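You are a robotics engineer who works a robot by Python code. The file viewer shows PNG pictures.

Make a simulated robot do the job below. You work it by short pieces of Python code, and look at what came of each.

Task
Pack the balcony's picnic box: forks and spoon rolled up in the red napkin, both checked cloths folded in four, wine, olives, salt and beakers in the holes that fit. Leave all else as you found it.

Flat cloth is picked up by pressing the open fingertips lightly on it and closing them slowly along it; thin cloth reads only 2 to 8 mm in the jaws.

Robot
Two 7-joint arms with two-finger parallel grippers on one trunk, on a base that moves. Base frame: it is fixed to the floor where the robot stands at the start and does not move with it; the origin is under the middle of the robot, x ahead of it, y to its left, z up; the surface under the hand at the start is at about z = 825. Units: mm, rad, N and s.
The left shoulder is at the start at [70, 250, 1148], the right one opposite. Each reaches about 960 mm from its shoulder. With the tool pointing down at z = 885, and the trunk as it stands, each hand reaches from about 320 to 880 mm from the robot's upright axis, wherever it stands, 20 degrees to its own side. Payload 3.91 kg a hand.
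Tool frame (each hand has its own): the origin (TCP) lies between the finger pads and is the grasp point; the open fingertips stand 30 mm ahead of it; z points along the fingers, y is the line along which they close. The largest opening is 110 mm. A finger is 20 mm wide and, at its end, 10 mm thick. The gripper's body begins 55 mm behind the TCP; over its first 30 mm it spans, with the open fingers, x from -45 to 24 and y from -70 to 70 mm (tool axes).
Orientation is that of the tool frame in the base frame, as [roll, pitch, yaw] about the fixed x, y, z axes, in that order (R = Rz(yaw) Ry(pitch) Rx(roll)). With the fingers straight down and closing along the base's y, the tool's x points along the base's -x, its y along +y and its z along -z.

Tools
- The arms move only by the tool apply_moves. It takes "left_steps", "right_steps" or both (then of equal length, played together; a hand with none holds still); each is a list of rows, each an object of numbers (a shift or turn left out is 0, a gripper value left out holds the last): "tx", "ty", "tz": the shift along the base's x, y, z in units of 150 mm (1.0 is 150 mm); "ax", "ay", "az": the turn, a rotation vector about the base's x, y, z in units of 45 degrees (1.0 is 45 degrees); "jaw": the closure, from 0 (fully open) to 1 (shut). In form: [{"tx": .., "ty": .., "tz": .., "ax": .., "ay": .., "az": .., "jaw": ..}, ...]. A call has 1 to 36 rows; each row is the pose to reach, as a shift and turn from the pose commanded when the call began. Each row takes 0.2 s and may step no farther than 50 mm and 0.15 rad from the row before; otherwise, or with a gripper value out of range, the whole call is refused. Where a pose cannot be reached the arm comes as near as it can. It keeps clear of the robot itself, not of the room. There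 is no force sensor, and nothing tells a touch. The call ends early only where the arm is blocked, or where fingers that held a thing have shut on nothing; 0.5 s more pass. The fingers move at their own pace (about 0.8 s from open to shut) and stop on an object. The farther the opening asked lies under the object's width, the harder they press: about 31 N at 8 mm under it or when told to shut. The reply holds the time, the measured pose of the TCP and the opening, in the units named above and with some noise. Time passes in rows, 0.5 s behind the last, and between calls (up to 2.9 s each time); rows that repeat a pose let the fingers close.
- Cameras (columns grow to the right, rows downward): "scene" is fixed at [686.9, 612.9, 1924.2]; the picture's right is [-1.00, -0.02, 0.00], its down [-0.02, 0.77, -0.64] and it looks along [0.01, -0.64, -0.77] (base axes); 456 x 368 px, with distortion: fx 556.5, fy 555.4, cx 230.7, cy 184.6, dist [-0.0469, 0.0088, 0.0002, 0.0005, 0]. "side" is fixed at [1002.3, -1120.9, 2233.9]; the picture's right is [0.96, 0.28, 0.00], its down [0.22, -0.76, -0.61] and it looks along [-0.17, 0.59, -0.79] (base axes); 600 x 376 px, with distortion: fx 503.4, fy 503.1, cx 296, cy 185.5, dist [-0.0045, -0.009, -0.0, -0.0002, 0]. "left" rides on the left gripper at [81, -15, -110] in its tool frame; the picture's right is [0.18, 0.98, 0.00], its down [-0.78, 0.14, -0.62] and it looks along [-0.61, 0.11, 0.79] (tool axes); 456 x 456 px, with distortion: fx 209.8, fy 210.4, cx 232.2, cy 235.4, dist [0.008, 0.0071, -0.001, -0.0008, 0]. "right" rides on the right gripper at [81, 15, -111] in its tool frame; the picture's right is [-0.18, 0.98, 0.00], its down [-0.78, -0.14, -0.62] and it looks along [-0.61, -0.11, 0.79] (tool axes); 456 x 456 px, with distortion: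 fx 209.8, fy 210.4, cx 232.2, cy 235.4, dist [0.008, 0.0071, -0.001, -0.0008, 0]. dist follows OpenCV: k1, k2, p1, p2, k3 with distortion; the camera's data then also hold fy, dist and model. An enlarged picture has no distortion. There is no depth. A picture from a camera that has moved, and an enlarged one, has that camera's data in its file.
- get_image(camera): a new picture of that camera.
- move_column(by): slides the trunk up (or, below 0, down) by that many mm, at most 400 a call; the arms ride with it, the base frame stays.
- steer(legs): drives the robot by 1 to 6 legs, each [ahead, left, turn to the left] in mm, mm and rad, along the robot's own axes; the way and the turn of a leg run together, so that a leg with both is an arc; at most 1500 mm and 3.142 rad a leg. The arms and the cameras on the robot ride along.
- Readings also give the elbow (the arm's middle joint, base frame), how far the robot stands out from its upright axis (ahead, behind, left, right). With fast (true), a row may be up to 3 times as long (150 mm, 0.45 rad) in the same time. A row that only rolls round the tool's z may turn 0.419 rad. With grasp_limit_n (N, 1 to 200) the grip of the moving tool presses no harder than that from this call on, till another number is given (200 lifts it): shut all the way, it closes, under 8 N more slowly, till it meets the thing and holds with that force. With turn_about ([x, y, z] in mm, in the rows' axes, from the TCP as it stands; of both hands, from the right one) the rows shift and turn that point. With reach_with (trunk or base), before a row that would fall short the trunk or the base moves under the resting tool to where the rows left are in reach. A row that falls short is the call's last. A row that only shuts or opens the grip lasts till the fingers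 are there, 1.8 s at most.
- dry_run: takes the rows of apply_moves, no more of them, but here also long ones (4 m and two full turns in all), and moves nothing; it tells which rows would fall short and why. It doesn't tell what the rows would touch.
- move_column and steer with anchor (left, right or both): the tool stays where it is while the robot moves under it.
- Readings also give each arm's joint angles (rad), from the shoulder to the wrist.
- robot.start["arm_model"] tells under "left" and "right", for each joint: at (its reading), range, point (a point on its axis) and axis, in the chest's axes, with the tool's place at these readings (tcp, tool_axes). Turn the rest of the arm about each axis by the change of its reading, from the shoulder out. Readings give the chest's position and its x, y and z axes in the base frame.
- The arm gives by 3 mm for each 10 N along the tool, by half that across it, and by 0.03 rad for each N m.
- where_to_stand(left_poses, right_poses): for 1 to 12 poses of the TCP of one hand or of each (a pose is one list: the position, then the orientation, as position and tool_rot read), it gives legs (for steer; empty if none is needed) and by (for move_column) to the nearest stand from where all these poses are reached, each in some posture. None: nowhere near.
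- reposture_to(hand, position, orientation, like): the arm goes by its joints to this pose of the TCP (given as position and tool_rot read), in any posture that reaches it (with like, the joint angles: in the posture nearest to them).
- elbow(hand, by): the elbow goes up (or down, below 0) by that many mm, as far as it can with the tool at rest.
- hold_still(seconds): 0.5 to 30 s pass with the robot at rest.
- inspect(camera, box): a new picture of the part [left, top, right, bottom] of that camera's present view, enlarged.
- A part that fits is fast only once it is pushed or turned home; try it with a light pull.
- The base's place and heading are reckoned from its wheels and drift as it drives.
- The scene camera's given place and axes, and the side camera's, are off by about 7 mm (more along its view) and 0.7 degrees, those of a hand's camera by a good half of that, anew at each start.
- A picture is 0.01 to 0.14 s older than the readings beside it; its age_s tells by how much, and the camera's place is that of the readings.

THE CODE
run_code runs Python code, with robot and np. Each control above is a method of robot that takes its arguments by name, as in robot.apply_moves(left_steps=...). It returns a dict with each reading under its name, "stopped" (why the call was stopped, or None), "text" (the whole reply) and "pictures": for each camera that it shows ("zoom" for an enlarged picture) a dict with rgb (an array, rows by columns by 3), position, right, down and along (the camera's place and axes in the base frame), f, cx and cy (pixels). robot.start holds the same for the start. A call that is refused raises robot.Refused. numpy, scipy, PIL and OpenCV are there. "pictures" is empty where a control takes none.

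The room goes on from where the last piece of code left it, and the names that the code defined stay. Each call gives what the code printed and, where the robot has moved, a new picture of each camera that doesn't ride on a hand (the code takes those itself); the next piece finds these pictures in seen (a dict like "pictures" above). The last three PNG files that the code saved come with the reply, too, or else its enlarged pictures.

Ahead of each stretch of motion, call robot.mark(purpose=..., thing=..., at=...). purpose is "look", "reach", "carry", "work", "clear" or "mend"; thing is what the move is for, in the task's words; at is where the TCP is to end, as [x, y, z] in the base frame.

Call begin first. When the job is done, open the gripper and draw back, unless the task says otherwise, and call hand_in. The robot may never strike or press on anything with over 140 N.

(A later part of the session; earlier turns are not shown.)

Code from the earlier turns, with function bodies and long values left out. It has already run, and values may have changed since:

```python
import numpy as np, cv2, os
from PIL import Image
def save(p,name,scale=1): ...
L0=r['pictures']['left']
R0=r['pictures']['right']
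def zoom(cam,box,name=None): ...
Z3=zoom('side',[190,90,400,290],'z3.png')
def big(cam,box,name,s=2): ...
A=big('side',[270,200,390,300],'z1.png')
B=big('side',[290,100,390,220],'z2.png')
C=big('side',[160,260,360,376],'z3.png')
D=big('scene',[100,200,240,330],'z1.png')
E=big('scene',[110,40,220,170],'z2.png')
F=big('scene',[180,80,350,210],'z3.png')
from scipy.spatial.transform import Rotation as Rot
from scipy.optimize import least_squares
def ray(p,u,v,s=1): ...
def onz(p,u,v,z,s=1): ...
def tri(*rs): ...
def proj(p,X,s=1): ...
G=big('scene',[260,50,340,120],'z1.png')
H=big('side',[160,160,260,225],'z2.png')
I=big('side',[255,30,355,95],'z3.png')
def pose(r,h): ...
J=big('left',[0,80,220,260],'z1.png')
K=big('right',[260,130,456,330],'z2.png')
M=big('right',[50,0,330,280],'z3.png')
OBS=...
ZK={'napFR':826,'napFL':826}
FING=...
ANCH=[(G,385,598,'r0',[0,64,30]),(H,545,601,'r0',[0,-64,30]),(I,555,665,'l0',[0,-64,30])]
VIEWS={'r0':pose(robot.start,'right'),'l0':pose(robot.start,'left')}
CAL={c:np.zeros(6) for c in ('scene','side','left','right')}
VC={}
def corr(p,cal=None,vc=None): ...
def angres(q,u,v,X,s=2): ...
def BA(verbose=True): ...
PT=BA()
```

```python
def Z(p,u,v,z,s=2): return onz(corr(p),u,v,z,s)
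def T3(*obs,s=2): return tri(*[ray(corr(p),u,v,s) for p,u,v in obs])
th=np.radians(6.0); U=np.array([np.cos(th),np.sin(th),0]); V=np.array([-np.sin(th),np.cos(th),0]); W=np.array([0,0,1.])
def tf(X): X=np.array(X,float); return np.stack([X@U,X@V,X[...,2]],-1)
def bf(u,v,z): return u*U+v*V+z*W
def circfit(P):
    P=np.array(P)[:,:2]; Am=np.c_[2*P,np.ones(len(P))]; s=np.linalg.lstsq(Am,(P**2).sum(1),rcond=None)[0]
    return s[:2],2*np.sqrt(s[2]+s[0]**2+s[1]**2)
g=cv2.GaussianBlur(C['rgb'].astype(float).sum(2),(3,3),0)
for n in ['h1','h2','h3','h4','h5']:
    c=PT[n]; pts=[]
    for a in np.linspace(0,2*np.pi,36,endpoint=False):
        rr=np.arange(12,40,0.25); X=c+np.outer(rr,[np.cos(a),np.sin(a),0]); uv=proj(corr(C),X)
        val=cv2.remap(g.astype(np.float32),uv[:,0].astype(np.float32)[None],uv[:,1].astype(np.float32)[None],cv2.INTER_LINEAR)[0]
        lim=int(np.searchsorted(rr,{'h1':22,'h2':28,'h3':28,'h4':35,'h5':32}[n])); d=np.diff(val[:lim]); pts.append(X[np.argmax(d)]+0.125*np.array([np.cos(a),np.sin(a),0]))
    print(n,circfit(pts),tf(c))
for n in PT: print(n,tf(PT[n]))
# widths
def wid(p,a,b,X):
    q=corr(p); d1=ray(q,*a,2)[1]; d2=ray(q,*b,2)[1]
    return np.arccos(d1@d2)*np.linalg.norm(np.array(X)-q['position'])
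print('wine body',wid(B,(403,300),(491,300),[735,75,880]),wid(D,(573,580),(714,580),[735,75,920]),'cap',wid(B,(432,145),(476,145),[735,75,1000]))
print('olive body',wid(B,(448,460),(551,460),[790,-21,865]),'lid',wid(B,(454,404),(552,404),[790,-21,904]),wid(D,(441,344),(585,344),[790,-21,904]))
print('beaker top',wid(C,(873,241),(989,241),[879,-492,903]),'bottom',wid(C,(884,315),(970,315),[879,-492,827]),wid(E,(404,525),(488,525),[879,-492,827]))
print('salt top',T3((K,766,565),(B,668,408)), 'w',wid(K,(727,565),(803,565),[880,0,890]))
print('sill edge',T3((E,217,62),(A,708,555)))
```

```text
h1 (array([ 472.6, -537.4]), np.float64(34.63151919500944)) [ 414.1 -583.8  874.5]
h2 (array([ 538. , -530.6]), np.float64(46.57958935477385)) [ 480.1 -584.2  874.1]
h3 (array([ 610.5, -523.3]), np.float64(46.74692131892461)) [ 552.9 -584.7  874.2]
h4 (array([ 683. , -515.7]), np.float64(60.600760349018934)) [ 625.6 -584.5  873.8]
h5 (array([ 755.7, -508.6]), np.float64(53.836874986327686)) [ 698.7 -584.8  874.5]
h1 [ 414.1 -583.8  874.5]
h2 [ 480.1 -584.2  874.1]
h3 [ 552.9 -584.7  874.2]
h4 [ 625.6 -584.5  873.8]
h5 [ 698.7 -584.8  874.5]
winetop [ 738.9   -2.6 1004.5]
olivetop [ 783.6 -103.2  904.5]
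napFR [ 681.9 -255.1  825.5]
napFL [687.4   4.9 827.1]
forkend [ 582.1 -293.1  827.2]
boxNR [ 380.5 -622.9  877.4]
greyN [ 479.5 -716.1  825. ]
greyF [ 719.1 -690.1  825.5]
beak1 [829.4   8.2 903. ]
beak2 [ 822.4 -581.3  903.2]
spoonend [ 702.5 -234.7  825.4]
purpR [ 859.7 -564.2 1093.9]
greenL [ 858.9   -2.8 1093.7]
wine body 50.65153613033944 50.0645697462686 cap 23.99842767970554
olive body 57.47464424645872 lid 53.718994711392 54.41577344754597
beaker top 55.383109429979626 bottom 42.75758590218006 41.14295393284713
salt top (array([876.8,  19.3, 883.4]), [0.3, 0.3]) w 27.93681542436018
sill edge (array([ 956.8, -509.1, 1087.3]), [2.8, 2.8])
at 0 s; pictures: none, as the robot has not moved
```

```python
N=big('scene',[100,240,190,330],'z1.png');N['cam']='scene'
O=big('scene',[110,120,200,250],'z2.png');O['cam']='scene'
Q=big('side',[310,80,400,160],'z3.png');Q['cam']='side'
```

```text
at 0 s; pictures: z1.png, z2.png, z3.png
```

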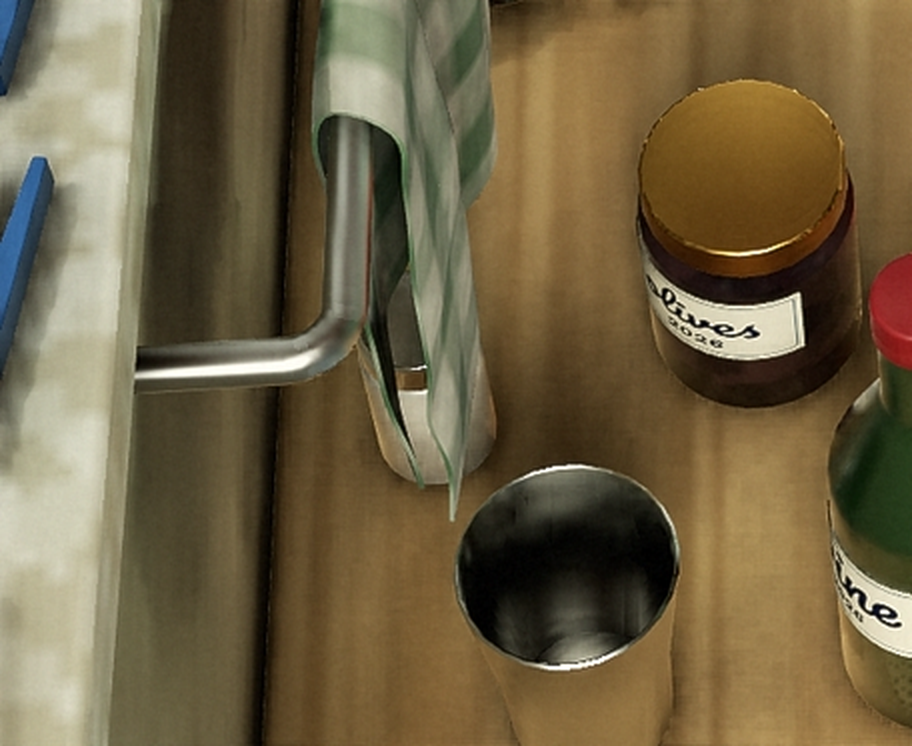

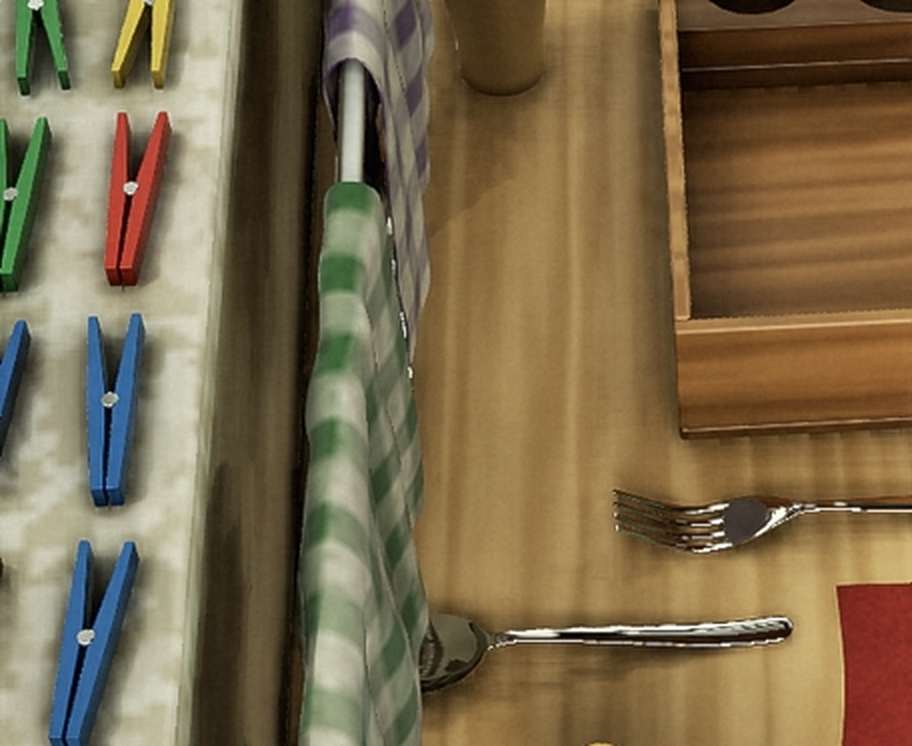

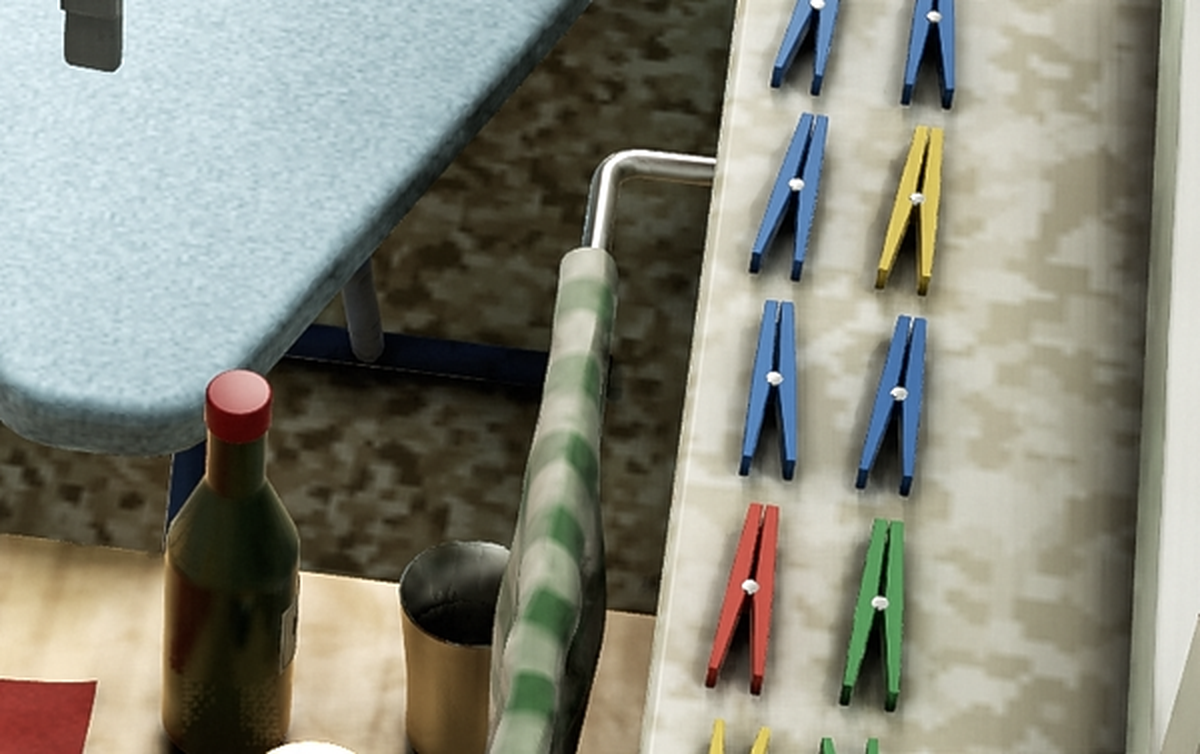

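```python
for o in [((O,131,188),(Q,750,586)),((O,110,400),(Q,774,378)),((O,86,637),(Q,796,185)),((E,111,288),(B,757,577))]:
    x,e=T3(*o); print('peg',tf(x),e)
def onv(p,u,v,vv,s=2):
    o,d=ray(corr(p),u,v,s); return o+d*(vv-o@V)/(d@V)
def onu(p,u,v,uu,s=2):
    o,d=ray(corr(p),u,v,s); return o+d*(uu-o@U)/(d@U)
print('rail bend L',tf(T3((N,343,352),(Q,610,168))[0]),'railR',tf(T3((E,311,66),(A,606,538))[0]))
print('rail dia',wid(N,(326,250),(370,250),bf(860,20,1087)))
for zz in (1130,1150,1170):
    print(zz,'sill edge',tf(Z(N,135,350,zz)),tf(Z(Q,716,170,zz)),tf(Z(A,708,555,zz)),tf(Z(E,205,62,zz)))
print('wall foot',tf(Z(N,275,500,825)),tf(Z(J,500,738,825)),tf(Z(K,800,522,825)))
print('table corner far left',tf(Z(J,798,752,825)))
print('green hem front',tf(onv(N,452,520,-3)),'rear',tf(onv(N,421,488,-3)))
print('purple hem front',tf(onv(A,577,611,-564)),'rear',tf(onv(A,612,640,-564)))
print('purpL',tf(T3((E,297,520),(B,620,508))[0]),'greenR',tf(T3((E,296,642),(B,632,405))[0]))
print('green hem in K',tf(onu(K,665,630,848)),tf(onu(K,800,607,848)),tf(onu(J,80,745,848)))
print('fork1 tip',tf(T3((O,614,510),(A,475,137))[0]),'end',tf(PT['forkend']))
print('spoon tip',tf(T3((J,190,695),(A,752,60))[0]),'neck',tf(T3((O,495,638),(A,610,42),(J,103,583))[0]))
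print('fork2 tips',tf(Z(A,642,665,835)),'neck',tf(Z(A,650,500,832)),'end',tf(Z(K,207,585,827)))
print('napkin',tf(Z(H,581,417,826)))
S0=robot.start['pictures']['side'];S0['cam']='side'; C0=robot.start['pictures']['scene'];C0['cam']='scene'
Z3['cam']='side'
print('nap NL',tf(Z(Z3,175,98,826,1)),'table NL',tf(Z(Z3,167,72,825,1)),'table NR',tf(Z(C,24,268,825)))
print('box top corners',tf(T3((F,72,545),(A,389,152),(M,820,783))[0]),tf(T3((F,855,500),(H,386,514))[0]),tf(T3((F,53,163),(C,755,317))[0]))
print('box floor',tf(T3((M,693,65),(H,440,675))[0]),tf(T3((M,787,718),(A,350,243))[0]), tf(T3((M,272,236),(F,742,294))[0]))
print('rack edge',tf(T3((M,237,237),(F,752,238))[0]))
```

```text
peg [ 923.6 -202.6 1148.8] [0.0, 0.0]
peg [ 924.  -110.6 1148.6] [0.0, 0.0]
peg [ 924.4  -18.9 1148.5] [0.1, 0.1]
peg [ 922.7 -386.5 1148.8] [0.6, 0.6]
rail bend L [ 861.3   49.8 1084.4] railR [ 860.9 -604.7 1084.5]
rail dia 9.267773293750524
1130 sill edge [ 895.7   72.8 1130. ] [ 897.8    4.5 1130. ] [ 894.9 -629.6 1130. ] [ 898.  -548.5 1130. ]
1150 sill edge [ 891.9   84.6 1150. ] [ 897.4  -17.8 1150. ] [ 894.6 -640.3 1150. ] [ 894.1 -521.2 1150. ]
1170 sill edge [ 888.    96.4 1170. ] [ 897.1  -40.  1170. ] [ 894.3 -651.  1170. ] [ 890.2 -493.9 1170. ]
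wall foot [914.4 -57.9 825. ] [917.1 -77.1 825. ] [915.5  -8.  825. ]
table corner far left [913.6  82.9 825. ]
green hem front [857.4  -3.  909.7] rear [863.1  -3.  926.9]
purple hem front [ 852.2 -564.   949. ] rear [ 866.4 -564.   930. ]
purpL [ 858.9 -315.  1093.5] greenR [ 857.7 -252.4 1093.2]
green hem in K [ 848.  -150.3  930.5] [848.  -95.  931.3] [ 848.  -182.2  927.2]
fork1 tip [ 775.4 -289.1  843.2] end [ 582.1 -293.1  827.2]
spoon tip [ 892.1 -221.1  835.3] neck [ 826.9 -226.8  841. ]
fork2 tips [ 878.8 -525.   835. ] neck [ 873.  -448.7  832. ] end [ 866.7 -335.2  827. ]
napkin [ 400.7 -247.4  826. ]
nap NL [407.1  10.6 826. ] table NL [372.5  79.1 825. ] table NR [ 371.8 -635.3  825. ]
box top corners [ 744.7 -342.2  900.1] [ 381.9 -341.9  902.1] [ 744.2 -623.   879.2]
box floor [ 388.4 -346.5  830.3] [ 730.4 -350.6  841.2] [ 388.2 -547.9  833.6]
rack edge [ 388.2 -548.1  873.6]
at 0 s; pictures: none, as the robot has not moved
```

```python
S1=big('side',[0,0,300,376],'z1.png');S1['cam']='side'
S2=big('scene',[300,0,456,368],'z2.png');S2['cam']='scene'
# gripper outline from the hand camera
P,R=VIEWS['r0']
def ontool(p,u,v,x,s=2):
    o,d=ray(p,u,v,s); P,R=p['tool']; o=R.T@(o-P); d=R.T@d; return o+d*(x-o[0])/d[0]
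for uv in [(738,504),(805,590),(166,574),(124,668),(780,610),(130,678)]: print(uv,ontool(R0,*uv,24))
```

```text
(738, 504) [ 24.   53.4 -55.9]
(805, 590) [ 24.   53.5 -73.8]
(166, 574) [ 24.  -57.3 -55.6]
(124, 668) [ 24.  -52.4 -75.4]
(780, 610) [ 24.   48.8 -76.5]
(130, 678) [ 24.  -50.  -77.2]
at 0 s; pictures: z1.png, z2.png
```

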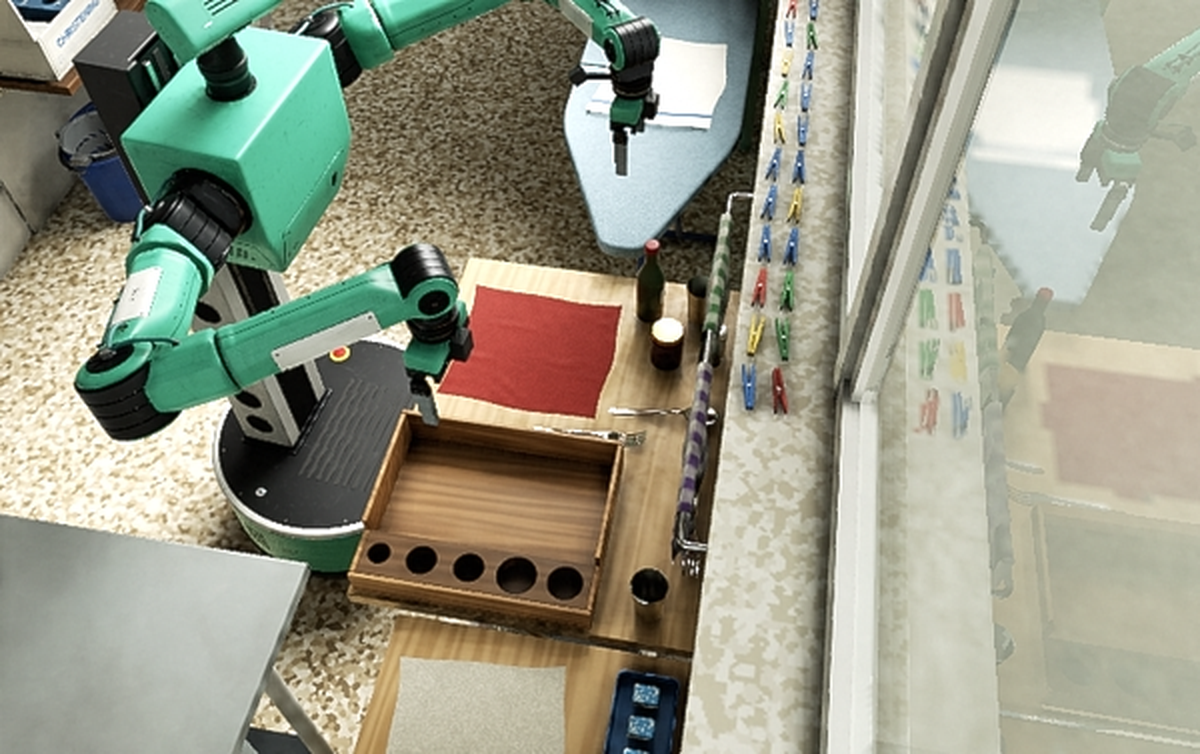

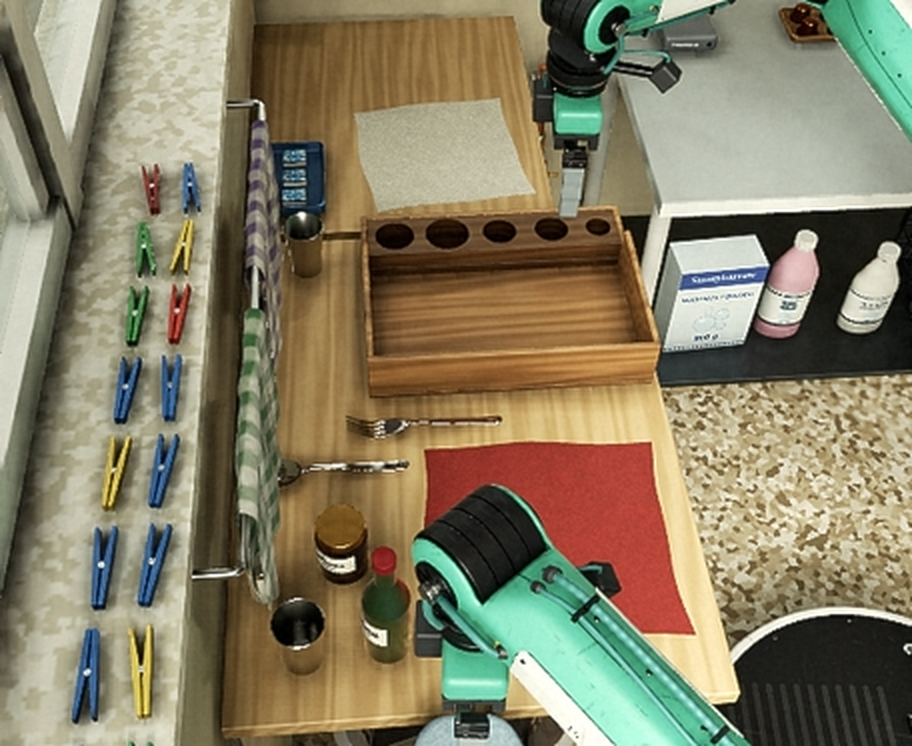

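```python
x,e=T3((S1,308,564),(S2,658,203));print('shelf corner',x,tf(x),e)
x,e=T3((I,345,283),(L0,803,443));print('towel corner',x,tf(x),e)
print('board nose',tf(Z(L0,392,250,x[2])))
x,e=T3((S1,336,181),(S1,336,181)) if False else (None,None)
AM=robot.start['arm_model']
def fk(h,q):
    m=AM[h]; Rr=np.eye(3); t=np.zeros(3); pts=[]; axs=[]
    for i in range(7):
        p=np.array(m['point'][i]); a=np.array(m['axis'][i]); a=a/np.linalg.norm(a)
        pts.append(Rr@p+t); axs.append(Rr@a)
        Ri=Rot.from_rotvec(a*(q[i]-m['at'][i])).as_matrix()
        t=Rr@(p-Ri@p)+t; Rr=Rr@Ri
    T=np.array(m['tool_axes']).T; u_,_,v_=np.linalg.svd(T); T=u_@v_
    return Rr@np.array(m['tcp'])+t, Rr@T, np.array(pts), np.array(axs)
def ik(h,P,R,q0,it=60):
    q=np.array(q0,float); lo,hi=np.array(AM[h]['range']).T
    for _ in range(it):
        p,r,pts,axs=fk(h,q)
        e=np.r_[(P-p)/300,Rot.from_matrix(R@r.T).as_rotvec()]
        if np.linalg.norm(e)<1e-3: break
        Jm=np.r_[np.cross(axs,p-pts).T/300,axs.T]
        mid=(lo+hi)/2; w=1/(1+4*(np.abs(q-mid)/((hi-lo)/2))**6)
        Jw=Jm*w
        dq=Jw.T@np.linalg.solve(Jw@Jm.T+1e-3*np.eye(6),e)
        q=np.clip(q+dq*min(1,0.25/np.abs(dq).max()),lo,hi)
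    return q,np.linalg.norm(e[:3])*300,np.linalg.norm(e[3:])
for h in AM:
    p=np.array(AM[h]['point']); print(h,np.linalg.norm(p[3]-p[1]),np.linalg.norm(p[5]-p[3]),np.linalg.norm(np.array(AM[h]['tcp'])-p[5]))
R_DOWN=np.diag([-1.,1,-1])
def Rt(yaw=0,lu=0,lv=0):
    """yaw (deg, CCW) from the table frame; lu: wrist leans toward +u; lv: wrist leans toward +v"""
    Rz=lambda a:Rot.from_euler('z',a,degrees=True).as_matrix()
    return Rz(6)@Rot.from_euler('y',lu,degrees=True).as_matrix()@Rot.from_euler('x',-lv,degrees=True).as_matrix()@Rz(yaw)@R_DOWN
def test(h,seq,su,sv,cz=1147,hd=6,q0=None,pr=True):
    q=np.array(AM[h]['at']) if q0 is None else q0; Rb=Rot.from_euler('z',hd,degrees=True).as_matrix(); o=bf(su,sv,cz)
    p,r,_,_=fk(h,q)
    for name,X,R in seq:
        P=Rb.T@(bf(*X)-o); Rr=Rb.T@R; rv=Rot.from_matrix(Rr@r.T).as_rotvec()
        for t in np.linspace(0.125,1,8): q,e,ea=ik(h,p+(P-p)*t,Rot.from_rotvec(rv*t).as_matrix()@r,q,20)
        p,r=P,Rr
        if pr: print(h,name,round(e),round(ea,2),q.round(2).tolist(),'elbow',tf(Rb@fk(h,q)[2][3]+o).round())
for su,sv in [(90,-230)]:
    test('right',[('fork1',(690,-290,860),Rt(0)),('lay',(500,-110,865),Rt(-90)),('fork2',(865,-430,858),Rt(-90,-22)),('roll0',(480,-180,850),Rt(-90,-45,-10)),('roll1',(520,-180,850),Rt(-90,45,-10)),('rail',(850,-540,1100),Rt(-90,-35)),('beak2',(822,-581,900),Rt(0,-25)),('h1',(414,-584,900),Rt(0))],su,sv)
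    test('left',[('spoon',(800,-228,860),Rt(0,-10)),('lay',(500,-110,865),Rt(-90)),('roll0',(480,-60,850),Rt(-90,-45,10)),('roll1',(520,-60,850),Rt(-90,45,10)),('rail',(850,-340,1100),Rt(-90,-35)),('salt',(874,-72,880),Rt(0,-25)),('h1',(414,-584,900),Rt(0)),('h5',(699,-584,1000),Rt(0))],su,sv)
```

```text
shelf corner [ 383.4 -585.8  879.7] [ 320.1 -622.7  879.7] [2.3, 2.3]
towel corner [ 584.2  210.7 1175.1] [ 603.   148.5 1175.1] [18.8, 18.8]
board nose [ 604.9  145.8 1175.1]
left 400.4550536577108 370.5204312855096 190.00444731637205
right 400.441019377386 370.5088932805797 190.01297324130266
right fork1 0 0.0 [1.68, 0.35, -1.98, 1.56, -1.46, 1.2, -1.97] elbow [ 536. -600. 1181.]
right lay 0 0.0 [1.73, -0.04, -1.96, 1.79, -1.49, 1.15, 0.21] elbow [ 550. -446. 1204.]
right fork2 0 0.0 [1.67, 0.45, -2.08, 1.24, -1.64, 0.89, -0.69] elbow [ 522. -639. 1175.]
right roll0 0 0.0 [1.6, 0.02, -2.14, 2.25, -2.61, 1.57, 0.83] elbow [ 556. -470. 1149.]
right roll1 0 0.0 [1.36, 0.24, -1.73, 1.51, -0.95, 1.43, -0.34] elbow [ 540. -556. 1065.]
right rail 0 0.0 [1.84, 0.8, -1.72, 1.47, -1.78, 1.17, -0.84] elbow [ 439. -752. 1225.]
right beak2 0 0.0 [1.64, 0.85, -1.88, 1.46, -1.79, 0.97, -2.42] elbow [ 434. -767. 1162.]
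right h1 0 0.0 [1.73, 1.52, -1.96, 2.49, -1.75, 1.43, -2.16] elbow [ 196. -878. 1147.]
left spoon 0 0.0 [1.47, 0.17, -1.7, 1.15, 1.39, -1.31, 1.03] elbow [ 551.   67. 1108.]
left lay 0 0.0 [1.54, 0.66, -1.83, 2.22, 1.39, -1.36, 0.01] elbow [ 482.  251. 1135.]
left roll0 25 0.06 [1.29, 0.93, -2.03, 2.51, 0.08, -1.38, 0.28] elbow [ 397.  330. 1069.]
left roll1 0 0.0 [1.5, 0.71, -1.92, 1.75, 2.22, -1.48, -0.61] elbow [ 471.  266. 1119.]
left rail 0 0.0 [1.94, -0.1, -1.92, 0.99, 1.54, -1.17, -0.43] elbow [ 527.  -39. 1284.]
left salt 0 0.0 [1.67, 0.39, -2.02, 1.23, 1.43, -0.93, 0.96] elbow [ 531.  158. 1176.]
left h1 111 0.17 [1.37, -0.4, -1.59, 1.24, 1.39, -1.6, 1.8] elbow [ 509. -154. 1077.]
left h5 188 0.24 [1.64, -0.4, -1.57, 0.18, 1.63, -1.61, 0.94] elbow [ 515. -154. 1176.]
at 0 s; pictures: none, as the robot has not moved
```

```python
ang=np.linspace(0,2*np.pi,48,endpoint=False)
def margin(h,X,R,su,sv,hd,cz):
    Rb=Rot.from_euler('z',hd+6,degrees=True).as_matrix(); P=Rb.T@(bf(*X)-bf(su,sv,cz)); z=Rb.T@R[:,2]
    sg=1 if h=='left' else -1; S=np.array([65.5,250*sg,0]); Wc=P-190*z; d=Wc-S; L=np.linalg.norm(d)
    m=min(765-L,L-260)
    if L>770 or L<200: return m
    # wrist clear of the chest
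    dx=max(Wc[0]-150,0);dy=max(abs(Wc[1])-180,0);dz=max(-220-Wc[2],0); m=min(m,np.sqrt(dx*dx+dy*dy+dz*dz)-80)
    n=d/L; a=(400.4**2-370.5**2+L*L)/(2*L); r=np.sqrt(max(400.4**2-a*a,0))
    e1=np.cross(n,[0,0,1]);e1/=np.linalg.norm(e1);e2=np.cross(n,e1)
    Eb=S+a*n+r*(np.outer(np.cos(ang),e1)+np.outer(np.sin(ang),e2))
    m1=(Eb[:,1]*sg-94)*0.7; m2=Eb[:,2]+cz-1020; m3=(2.0-np.arccos(np.clip((Wc-Eb)@z/370.5,-1,1)))*200
    return min(m,np.minimum(np.minimum(m1,m2),m3).max())
NAP=[('right',(690,-290,860),Rt(0)),('right',(865,-430,858),Rt(-90,-22)),('left',(800,-228,860),Rt(0,-15)),
 ('left',(410,-55,855),Rt(-90,0,8)),('right',(410,-190,855),Rt(-90,0,-8)),('left',(670,-55,855),Rt(-90,0,8)),('right',(670,-190,855),Rt(-90,0,-8)),
 ('left',(480,-55,1000),Rt(-90,0,8)),('right',(480,-190,1000),Rt(-90,0,-8)),('right',(560,-380,870),Rt(0))]
GRN=[('left',(850,-25,1100),Rt(-90,-35)),('right',(850,-230,1100),Rt(-90,-35)),('left',(760,-25,1220),Rt(-90,-35)),('right',(760,-230,1220),Rt(-90,-35))]
LAY=[('left',(680,-60,1020),Rt(-90)),('right',(680,-270,1020),Rt(-90)),('left',(510,-60,860),Rt(-90,-20)),('right',(510,-270,860),Rt(-90,-20))]
PUR=[('left',(850,-335,1100),Rt(-90,-35)),('right',(850,-545,1100),Rt(-90,-35))]
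BOX=[('left',(645,-280,855),Rt(0,8)),('right',(545,-280,855),Rt(0,-8)),('left',(700,-530,870),Rt(0,8)),('right',(600,-530,870),Rt(0,-8)),('left',(524,-530,870),Rt(0,8)),('right',(424,-530,870),Rt(0,-8)),('left',(700,-530,1120),Rt(0,8)),('right',(424,-530,1120),Rt(0,-8))]
ITM=[('left',(739,-3,1000),Rt(0)),('left',(870,-72,890),Rt(0,-22)),('left',(699,-584,1080),Rt(0)),('left',(626,-584,900),Rt(0)),('left',(414,-584,890),Rt(0,-22)),('left',(553,-584,900),Rt(0,-15)),('right',(822,-581,900),Rt(0,-15)),('right',(480,-584,900),Rt(0,-15))]
def search(L,n=4):
    out=[]
    for su in (30,70,110,150):
     for sv in (-100,-150,-200,-250,-300):
      for hd in (0,-10,-20,-30,-40):
       for cz in (1147,1230,1310):
        out.append((round(min(margin(h,X,R,su,sv,hd,cz) for h,X,R in L)),su,sv,hd,cz))
    return sorted(out,reverse=True)[:n]
for nm,L in dict(nap=NAP,napgrn=NAP+GRN+LAY,cloth=GRN+LAY+PUR+BOX,pur=LAY+PUR+BOX,itm=ITM,puritm=LAY+PUR+BOX+ITM,all=NAP+GRN+LAY+PUR+BOX).items(): print(nm,search(L))
```

```text
nap [(73, 110, -200, 0, 1310), (73, 70, -250, 0, 1230), (69, 110, -250, 0, 1310), (69, 110, -300, 0, 1310)]
napgrn [(73, 110, -200, 0, 1310), (73, 70, -250, 0, 1230), (69, 110, -250, 0, 1310), (69, 110, -300, 0, 1310)]
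cloth [(21, 150, -200, -20, 1310), (21, 70, -300, -10, 1230), (19, 110, -300, -10, 1230), (18, 110, -200, -20, 1230)]
pur [(40, 110, -250, -20, 1310), (36, 70, -250, -20, 1230), (30, 110, -300, -20, 1310), (29, 150, -200, -30, 1310)]
itm [(60, 150, -300, -30, 1147), (58, 150, -300, -30, 1230), (47, 150, -250, -30, 1230), (47, 110, -300, -20, 1230)]
puritm [(30, 110, -300, -20, 1310), (29, 110, -250, -20, 1310), (26, 150, -200, -30, 1310), (21, 70, -300, -10, 1230)]
all [(21, 70, -300, -10, 1230), (8, 110, -300, -10, 1310), (8, 110, -300, -10, 1230), (6, 110, -250, -10, 1230)]
at 0 s; pictures: none, as the robot has not moved
```

```python
from scipy.interpolate import PchipInterpolator, CubicHermiteSpline
ST={'r':robot.start}
CMD={h:pose(robot.start,h) for h in('left','right')}
JAW={'left':110.,'right':110.}
OFF={'left':np.zeros(3),'right':np.zeros(3)}   # true = told + OFF
def sync(r,hands=('left','right')):
    ST['r']=r
    for h in hands: CMD[h]=pose(r,h)
def show(r,hands=('left','right')):
    for h in hands:
        P,R=pose(r,h); d=P-CMD[h][0]
        print(h,'at',tf(P+OFF[h]),'meas-cmd',tf(d),'rot err %.3f'%np.linalg.norm(Rot.from_matrix(R@CMD[h][1].T).as_rotvec()),'open',r[h+'_opening'],'q',r[h+'_joint angles'])
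    if r['stopped']: print('STOPPED',r['stopped'])
def here(h): return tf(CMD[h][0]+OFF[h])
def rows_for(h,keys,stretch=1.0):
    """keys: (row time, (u,v,z) of TCP or None, R or None, opening or None)"""
    P0,R0_=CMD[h]; ts=[0]; Y=[np.r_[np.zeros(6),JAW[h]]]
    for t,X,R,o in keys:
        y=Y[-1].copy()
        if X is not None: y[:3]=bf(*X)-OFF[h]-P0
        if R is not None:
            rv=Rot.from_matrix(R@R0_.T).as_rotvec(); n=np.linalg.norm(rv)
            if n>1e-6:
                alt=rv*(n-2*np.pi)/n
                if np.linalg.norm(alt-y[3:6])<np.linalg.norm(rv-y[3:6]): rv=alt
            y[3:6]=rv
        if o is not None: y[6]=o
        ts.append(t*stretch); Y.append(y)
    ts=np.array(ts,float);Y=np.array(Y)
    dY=PchipInterpolator(ts,Y).derivative()(ts)
    dY[0]=0.4*(Y[1]-Y[0])/(ts[1]-ts[0]); dY[-1]=0.3*(Y[-1]-Y[-2])/(ts[-1]-ts[-2])
    sp=CubicHermiteSpline(ts,Y,dY); n=int(np.ceil(ts[-1]-1e-6))
    return sp(np.minimum(np.arange(1,n+1),ts[-1]))
def ratio(y):
    y=np.r_[np.zeros((1,7)),y]; rr=Rot.from_rotvec(y[:,3:6])
    return max(np.linalg.norm(np.diff(y[:,:3],axis=0),axis=1).max()/49,(rr[1:]*rr[:-1].inv()).magnitude().max()/0.147)
def todict(y):
    k=np.pi/4
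    return [dict(tx=r[0]/150,ty=r[1]/150,tz=r[2]/150,ax=r[3]/k,ay=r[4]/k,az=r[5]/k,jaw=float(np.clip(1-r[6]/110,0,1))) for r in y.tolist()]
def plan(left=None,right=None):
    ks={h:k for h,k in(('left',left),('right',right)) if k}; s=1.0
    while True:
        Y={h:rows_for(h,k,s) for h,k in ks.items()}
        q=max(ratio(y) for y in Y.values())
        if q<=1: break
        s*=min(q,1.1)+0.005
    n=max(len(y) for y in Y.values())
    return {h:np.r_[y,np.repeat(y[-1:],n-len(y),0)] for h,y in Y.items()}
def dry(left=None,right=None):
    Y=plan(left,right); r=robot.dry_run(**{h+'_steps':todict(y[:36]) for h,y in Y.items()}); print(len(next(iter(Y.values()))),'rows:',r['text'][:900]); return r
def go(left=None,right=None,quiet=False,**kw):
    Y=plan(left,right); n=len(next(iter(Y.values())))
    assert n<=36,n
    r=robot.apply_moves(**{h+'_steps':todict(y) for h,y in Y.items()},**kw)
    ST['r']=r
    for h,y in Y.items():
        CMD[h]=(CMD[h][0]+y[-1,:3],Rot.from_rotvec(y[-1,3:6]).as_matrix()@CMD[h][1]); JAW[h]=y[-1,6]
    if not quiet or r['stopped']: print(n,'rows'); show(r,list(Y))
    if r['stopped']: print(r['text']); raise RuntimeError('stopped: '+str(r['stopped']))
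    return r
def mark(purpose,thing,X): robot.mark(purpose=purpose,thing=thing,at=[round(float(a),1) for a in bf(*X)])
NV=[0]
def pic(cam,box=None,name=None,s=2):
    r=robot.inspect(camera=cam,box=box) if box else robot.get_image(camera=cam)
    p=r['pictures']['zoom' if box else cam]; p['cam']=cam
    if cam in('left','right'):
        p['tool']=pose(r if cam+'_position' in r else ST['r'],cam); p['vid']=cam[0]+str(ST['r']['clock'])
    if name: save(p,name,s)
    return p
tgt=bf(100,-215,0)
robot.mark(purpose='reach',thing='spoon and forks',at=[round(float(a)) for a in bf(754,17,1211)])
r=robot.move_column(by=120); print(r['text'])
r=robot.steer(legs=[[float(tgt[0])+10,float(tgt[1])+6,0.101]]); print(r['text']); sync(r)
```

```text
clock: 2.0
left_position: [654.5, 232.2, 1210.1]
left_tool_rot: [3.14, -0.002, -3.136]
left_opening: 110.1
left_joint angles: [1.838, 0.679, -1.63, 1.485, 1.768, -1.696, 0.819]
left_elbow: [383.0, 484.9, 1353.1]
right_position: [547.9, -373.9, 1252.3]
right_tool_rot: [3.133, 0.0, 3.138]
right_opening: 110.1
right_joint angles: [2.211, 1.058, -1.943, 1.77, -1.232, 1.695, -2.461]
right_elbow: [245.0, -589.1, 1389.0]
trunk travel left (down, up): [-703.0, 237.0]
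robot x, y, heading: [1.3, -0.3, 0.004]
stands out: [710.0, 290.0, 560.0, 670.0]
chest position: [5.2, -0.8, 1267.5]
chest axes: [[1.0, 0.0, -0.0041], [0.0, 1.0, 0.0006], [0.0041, -0.0006, 1.0]]
clock: 4.4
left_position: [770.7, 101.6, 1211.4]
left_tool_rot: [3.14, -0.002, -3.039]
left_opening: 110.1
left_joint angles: [1.84, 0.679, -1.63, 1.485, 1.768, -1.698, 0.819]
left_elbow: [476.0, 326.9, 1352.9]
right_position: [723.9, -513.0, 1253.1]
right_tool_rot: [3.133, 0.0, -3.047]
right_opening: 110.1
right_joint angles: [2.213, 1.058, -1.943, 1.768, -1.232, 1.696, -2.463]
right_elbow: [443.0, -756.3, 1389.0]
trunk travel left (down, up): [-703.0, 237.0]
robot x, y, heading: [138.4, -194.0, 0.093]
stands out: [710.0, 290.0, 560.0, 670.0]
chest position: [147.6, -193.2, 1267.8]
chest axes: [[0.9953, 0.0966, -0.0037], [-0.0966, 0.9953, 0.0004], [0.0037, 0.0, 1.0]]
at 4 s; pictures: scene, side
```

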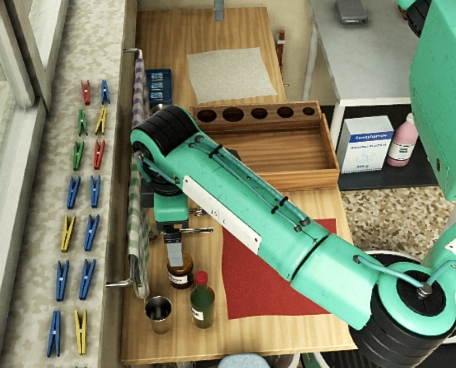

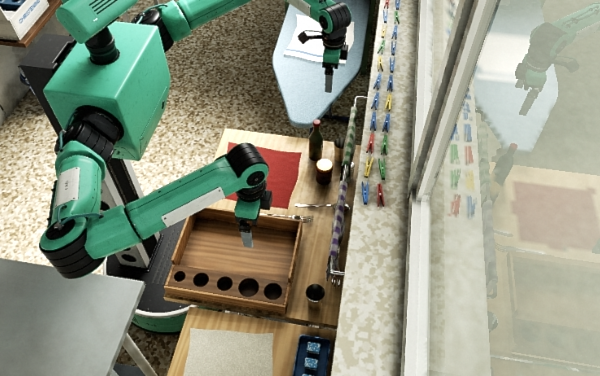

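```python
L1=pic('left',[0,0,290,290],'z1.png'); R1=pic('right',[130,0,456,326],'z2.png')
def overlay(p,name,extra={},s=2,q=None):
    im=cv2.resize(p['rgb'],None,fx=s,fy=s,interpolation=cv2.INTER_CUBIC).copy(); q=q or corr(p)
    for n,X in {**PT,**extra}.items():
        if (np.array(X)-q['position'])@q['along']<10: continue
        uv=proj(q,X,s)[0]
        if 0<=uv[0]<im.shape[1] and 0<=uv[1]<im.shape[0]:
            cv2.drawMarker(im,tuple(int(round(a)) for a in uv),(0,255,255),cv2.MARKER_CROSS,9,1); print(n,uv)
    Image.fromarray(im).save(name)
overlay(L1,'z1.png'); print(); overlay(R1,'z2.png')
a=pic('scene',[140,200,220,280]); b=pic('side',[215,205,285,260]); c=pic('side',[295,55,365,110]); d=pic('scene',[180,0,260,60])
def tips(h): 
    P,R=pose(ST['r'],h); return {h+str(y):P+R@np.array([0,y,30]) for y in(-64,64)}
ims=[]
for p,h in((a,'left'),(d,'right'),(c,'left'),(b,'right')):
    overlay(p,'t.png',tips(h),s=1); ims.append(np.array(Image.open('t.png'))[:373,:456+144])
os.remove('t.png')
Image.fromarray(np.r_[np.c_[ims[0].transpose(0,2,1),ims[2].transpose(0,2,1)].transpose(0,2,1),np.c_[ims[1].transpose(0,2,1),ims[3].transpose(0,2,1)].transpose(0,2,1)]).save('z3.png')
TP1=(a,d,c,b)
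```

```text
winetop [700.  320.1]
olivetop [510.3 353.8]
napFR [247.8  51.2]
napFL [737.3 178.1]
beak1 [700.7 475.3]
spoonend [297.4 113.5]
greenL [647.4 689.6]

h3 [249.8 133.1]
h4 [274.4 269.4]
h5 [293.8 380.4]
napFR [719.4 249.4]
forkend [696.3  83.1]
greyN [25.3 41.5]
greyF [179. 416.]
beak2 [325.5 540.3]
spoonend [741. 275.]
purpR [377.7 727. ]
winetop [327.2 351.3]
olivetop [226.2 279.8]
napFR [420.3 102.9]
spoonend [383.9 136.7]
greenL [  7.1 251.5]
left-64 [205.8  14.6]
left64 [212.3 313.7]
right64 [226.5 123.9]
greenL [463.5 352.6]
left-64 [290.4 250.1]
left64 [326.2  69.1]
napFR [557.   27.6]
forkend [344.4  59.9]
right-64 [284.3 290.1]
at 4 s; pictures: z1.png, z2.png, z3.png
```

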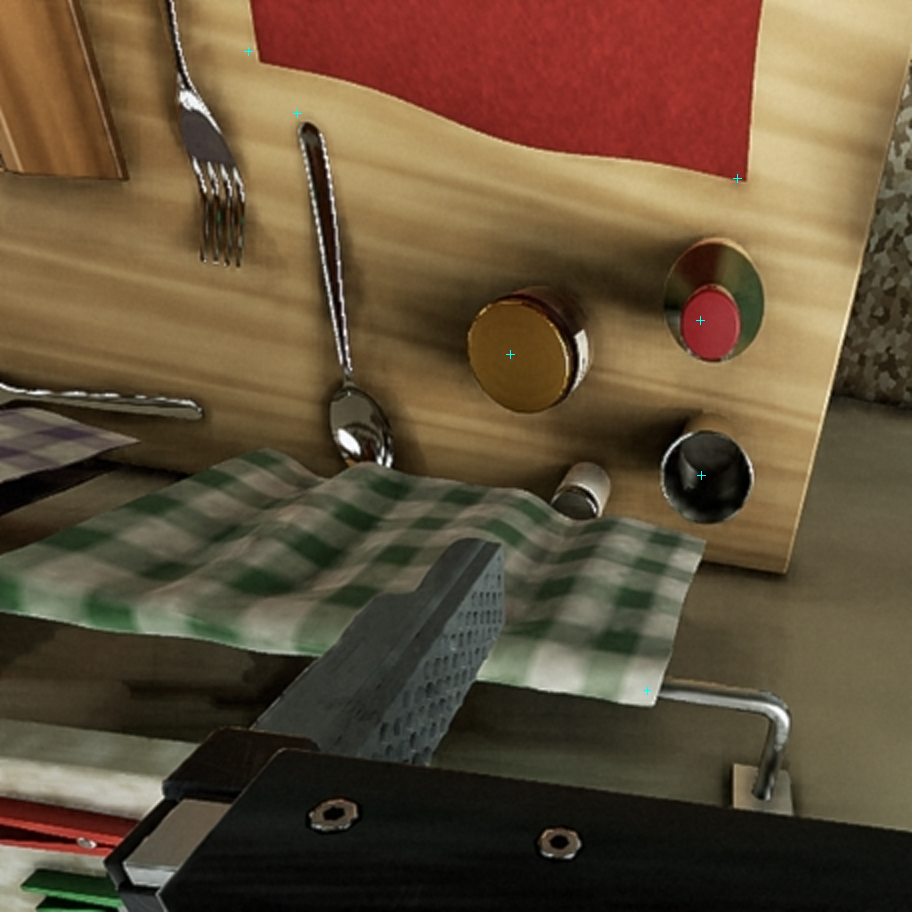

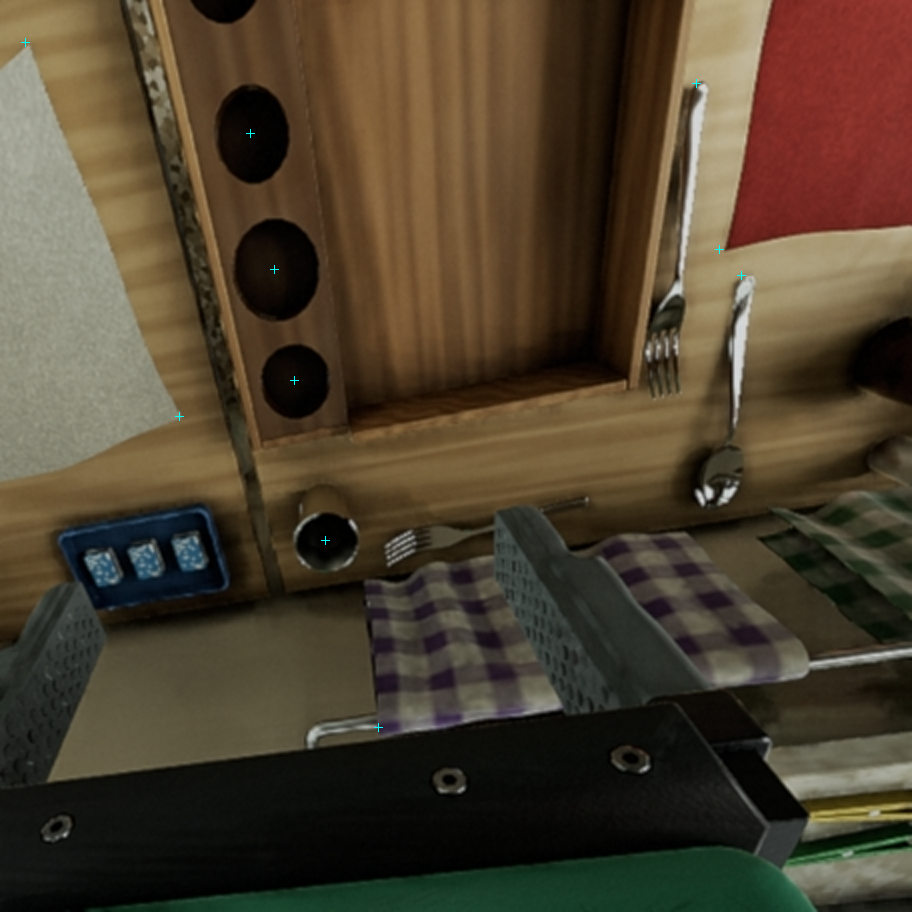

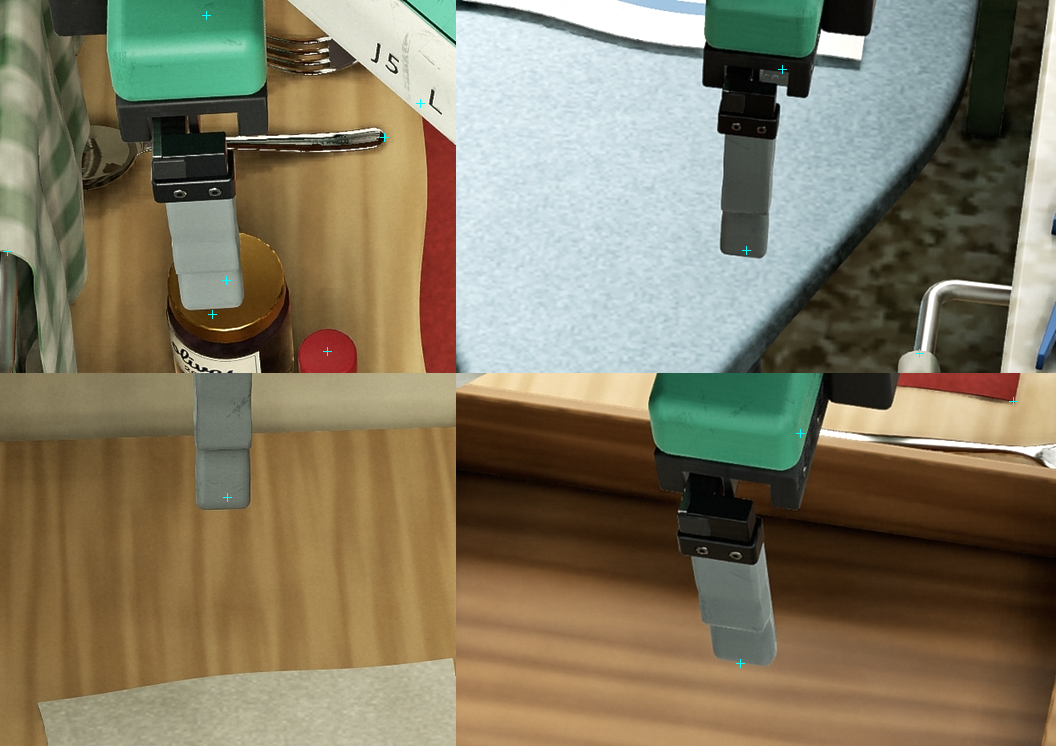

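```python
VIEWS[L1['vid']]=L1['tool']; VIEWS[R1['vid']]=R1['tool']
for n,uv in dict(winetop=(711,326),olivetop=(518,355),napFR=(258,62),napFL=(747,181),beak1=(707,477),spoonend=(308,123)).items(): OBS[n].append((L1,*uv))
for n,uv in dict(h3=(252,134),h4=(276,269),h5=(295,381),napFR=(725,251),forkend=(702,82),greyN=(30,45),greyF=(179,416),beak2=(326,541),spoonend=(746,277)).items(): OBS[n].append((R1,*uv))
a,d,c,b=TP1
ANCH+=[(a,424.5,616.5,L1['vid'],[0,63,30]),(c,574.5,514.5,L1['vid'],[0,-63,30]),(d,446.5,270.5,R1['vid'],[0,63,30]),(b,574.5,580.5,R1['vid'],[0,-63,30])]
PT=BA()
print('fork2 end',*[(tf(x),e) for x,e in [T3((L1,203,410),(R1,588,502),(K,207,585))]])
print('fork2 tip',*[(tf(x),e) for x,e in [T3((A,642,665),(R1,387,553))]])
print('fork2 neck',tf(Z(R1,478,531,840)),tf(Z(L1,0,388,839)))
print('fork1 neck',*[(tf(x),e) for x,e in [T3((L1,183,78),(R1,680,275),(O,805,508))]])
print('fork1 tip',*[(tf(x),e) for x,e in [T3((L1,221,265),(R1,665,395),(A,475,137))]])
print('spoon neck',*[(tf(x),e) for x,e in [T3((L1,347,372),(R1,733,433),(O,495,638))]])
print('green hem R front',*[(tf(x),e) for x,e in [T3((R1,770,509),(L1,258,450))]],'rear',tf(onu(R1,758,539,866)))
print('green hem L front',*[(tf(x),e) for x,e in [T3((N,452,520),(L1,705,542))]])
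print('purple hem R front',*[(tf(x),e) for x,e in [T3((A,577,611),(R1,365,579))]])
print('purple hem L front',*[(tf(x),e) for x,e in [T3((L1,138,440),(R1,687,533))]])
```

```text
cost 29.653528705308652
scene [  8.6  -1.  -12.8] [0.04, 0.49, -0.54]
side [-1.7  1.2  0.7] [-0.04, 0.14, 0.25]
left [-4.7  2.4  6.4] [0.02, -0.31, -0.04]
right [ 1.2 -0.3 -0.2] [0.1, -0.28, 0.03]
r0 [ 0.9  2.8 -1.1] [-0.23, 0.03, -0.07]
l0 [ 0.3 -1.6  1.4] [0.01, 0.07, 0.04]
l4.4 [-0.4 -2.4 -0.7] [-0.17, -0.01, -0.15]
r4.4 [ 0.6  1.1 -1.6] [-0.23, 0.07, 0.05]
h1 [ 472.9 -537.3  875.2] [0.3, 0.1, 0.3, 0.2]
h2 [ 538.5 -530.7  874.8] [0.5, 0.0, 0.5, 0.1]
h3 [ 611.2 -523.6  875. ] [0.3, 0.2, 0.5, 0.4]
h4 [ 683.3 -515.8  874.6] [0.4, 0.3, 0.3, 0.3]
h5 [ 756.2 -508.5  875.3] [0.1, 0.2, 0.2, 0.4, 0.2]
winetop [ 734.9   75.7 1005.5] [1.0, 0.4, 0.5, 0.6]
olivetop [789.7 -20.4 905.4] [0.3, 1.3, 0.3, 0.5, 1.2]
napFR [ 705.1 -182.   826.3] [0.8, 0.6, 0.1, 0.7, 0.9, 0.4]
napFL [682.6  77.8 827.6] [0.6, 0.6, 0.5]
forkend [ 609.4 -230.3  828. ] [0.6, 0.9, 0.9, 0.4]
boxNR [ 443.6 -579.7  878.1] [0.4, 0.5, 0.4]
greyN [ 552.2 -661.8  825.6] [1.0, 1.0, 0.4, 1.5]
greyF [ 787.5 -611.3  826.3] [0.2, 0.5, 0.7]
beak1 [823.7  95.  903.6] [0.8, 0.5, 0.6]
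beak2 [ 878.8 -492.1  904. ] [0.2, 0.5, 0.5]
spoonend [ 723.5 -159.5  826.3] [0.7, 0.3, 0.3, 0.7, 0.2]
purpR [ 914.2 -471.2 1095.2] [0.4, 0.4]
greenL [ 854.3   87.4 1094.8] [0.5, 0.5]
fork2 end (array([ 867.5, -333.9,  827.6]), [0.8, 1.0, 0.7])
fork2 tip (array([ 879.2, -526.7,  839.9]), [0.1, 0.1])
fork2 neck [ 872.3 -438.8  840. ] [ 871.7 -452.3  839. ]
fork1 neck (array([ 693.2, -289.6,  836. ]), [3.2, 3.1, 0.4])
fork1 tip (array([ 775.7, -288.4,  843.7]), [0.9, 0.6, 0.3])
spoon neck (array([ 822.9, -225.3,  842.8]), [0.9, 3.6, 4.1])
green hem R front (array([ 848.1, -239.3,  930.2]), [0.9, 0.9]) rear [ 866.  -249.   940.4]
green hem L front (array([854.7,  12. , 938.2]), [0.5, 0.5])
purple hem R front (array([ 851.5, -553.3,  927.8]), [0.9, 0.9])
purple hem L front (array([ 853.6, -300.6,  934.1]), [0.2, 0.2])
at 4 s; pictures: none, as the robot has not moved
```

```python
OFF['left']=VC[L1['vid']][:3].copy(); OFF['right']=VC[R1['vid']][:3].copy()
def tcp(tip,R): return np.array(tip,float)-30*tf(R[:,2])
def tipnow(h): return here(h)+30*tf(CMD[h][1][:,2])
def cq(p):
    q=corr(p)
    if p['cam'] in OFF and p.get('vid') not in VC: q['position']=q['position']+OFF[p['cam']]
    return q
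def Z(p,u,v,z,s=2): return tf(onz(cq(p),u,v,z,s))
def T3(*obs,s=2):
    x,e=tri(*[ray(cq(p),u,v,s) for p,u,v in obs]); return tf(x),e
def ov(p,name,pts,s=2):
    im=cv2.resize(p['rgb'],None,fx=s,fy=s,interpolation=cv2.INTER_CUBIC).copy(); q=cq(p)
    for X in pts:
        uv=proj(q,bf(*X),s)[0]
        if 0<=uv[0]<im.shape[1] and 0<=uv[1]<im.shape[0]: cv2.drawMarker(im,tuple(int(round(a)) for a in uv),(0,255,255),cv2.MARKER_CROSS,9,1)
    Image.fromarray(im).save(name)
Rs=Rt(4,-12)
kl=[(4,(770,-150,1130),None,70),(10,tcp((790,-227.8,875),Rs),Rs,30)]
kl[0]=(4,(770,-150,1130),Rt(2,-7),70)
dry(left=kl)
mark('reach','spoon',tcp((798,-227.3,832),Rs))
go(left=kl)
L2=pic('left',[110,60,350,300]); ov(L2,'z1.png',[(703,-234.2,828),(798,-227.3,839),(825,-225.5,842),(892,-221,836)])
```

```text
12 rows: every row is in reach
12 rows
left at [ 782.5 -227.4  904.7] meas-cmd [-1.3  0.4  0.4] rot err 0.002 open 29.1 q [1.431, 0.183, -1.833, 1.326, 1.29, -1.185, 1.321]
at 8 s; pictures: scene, side, z1.png
```

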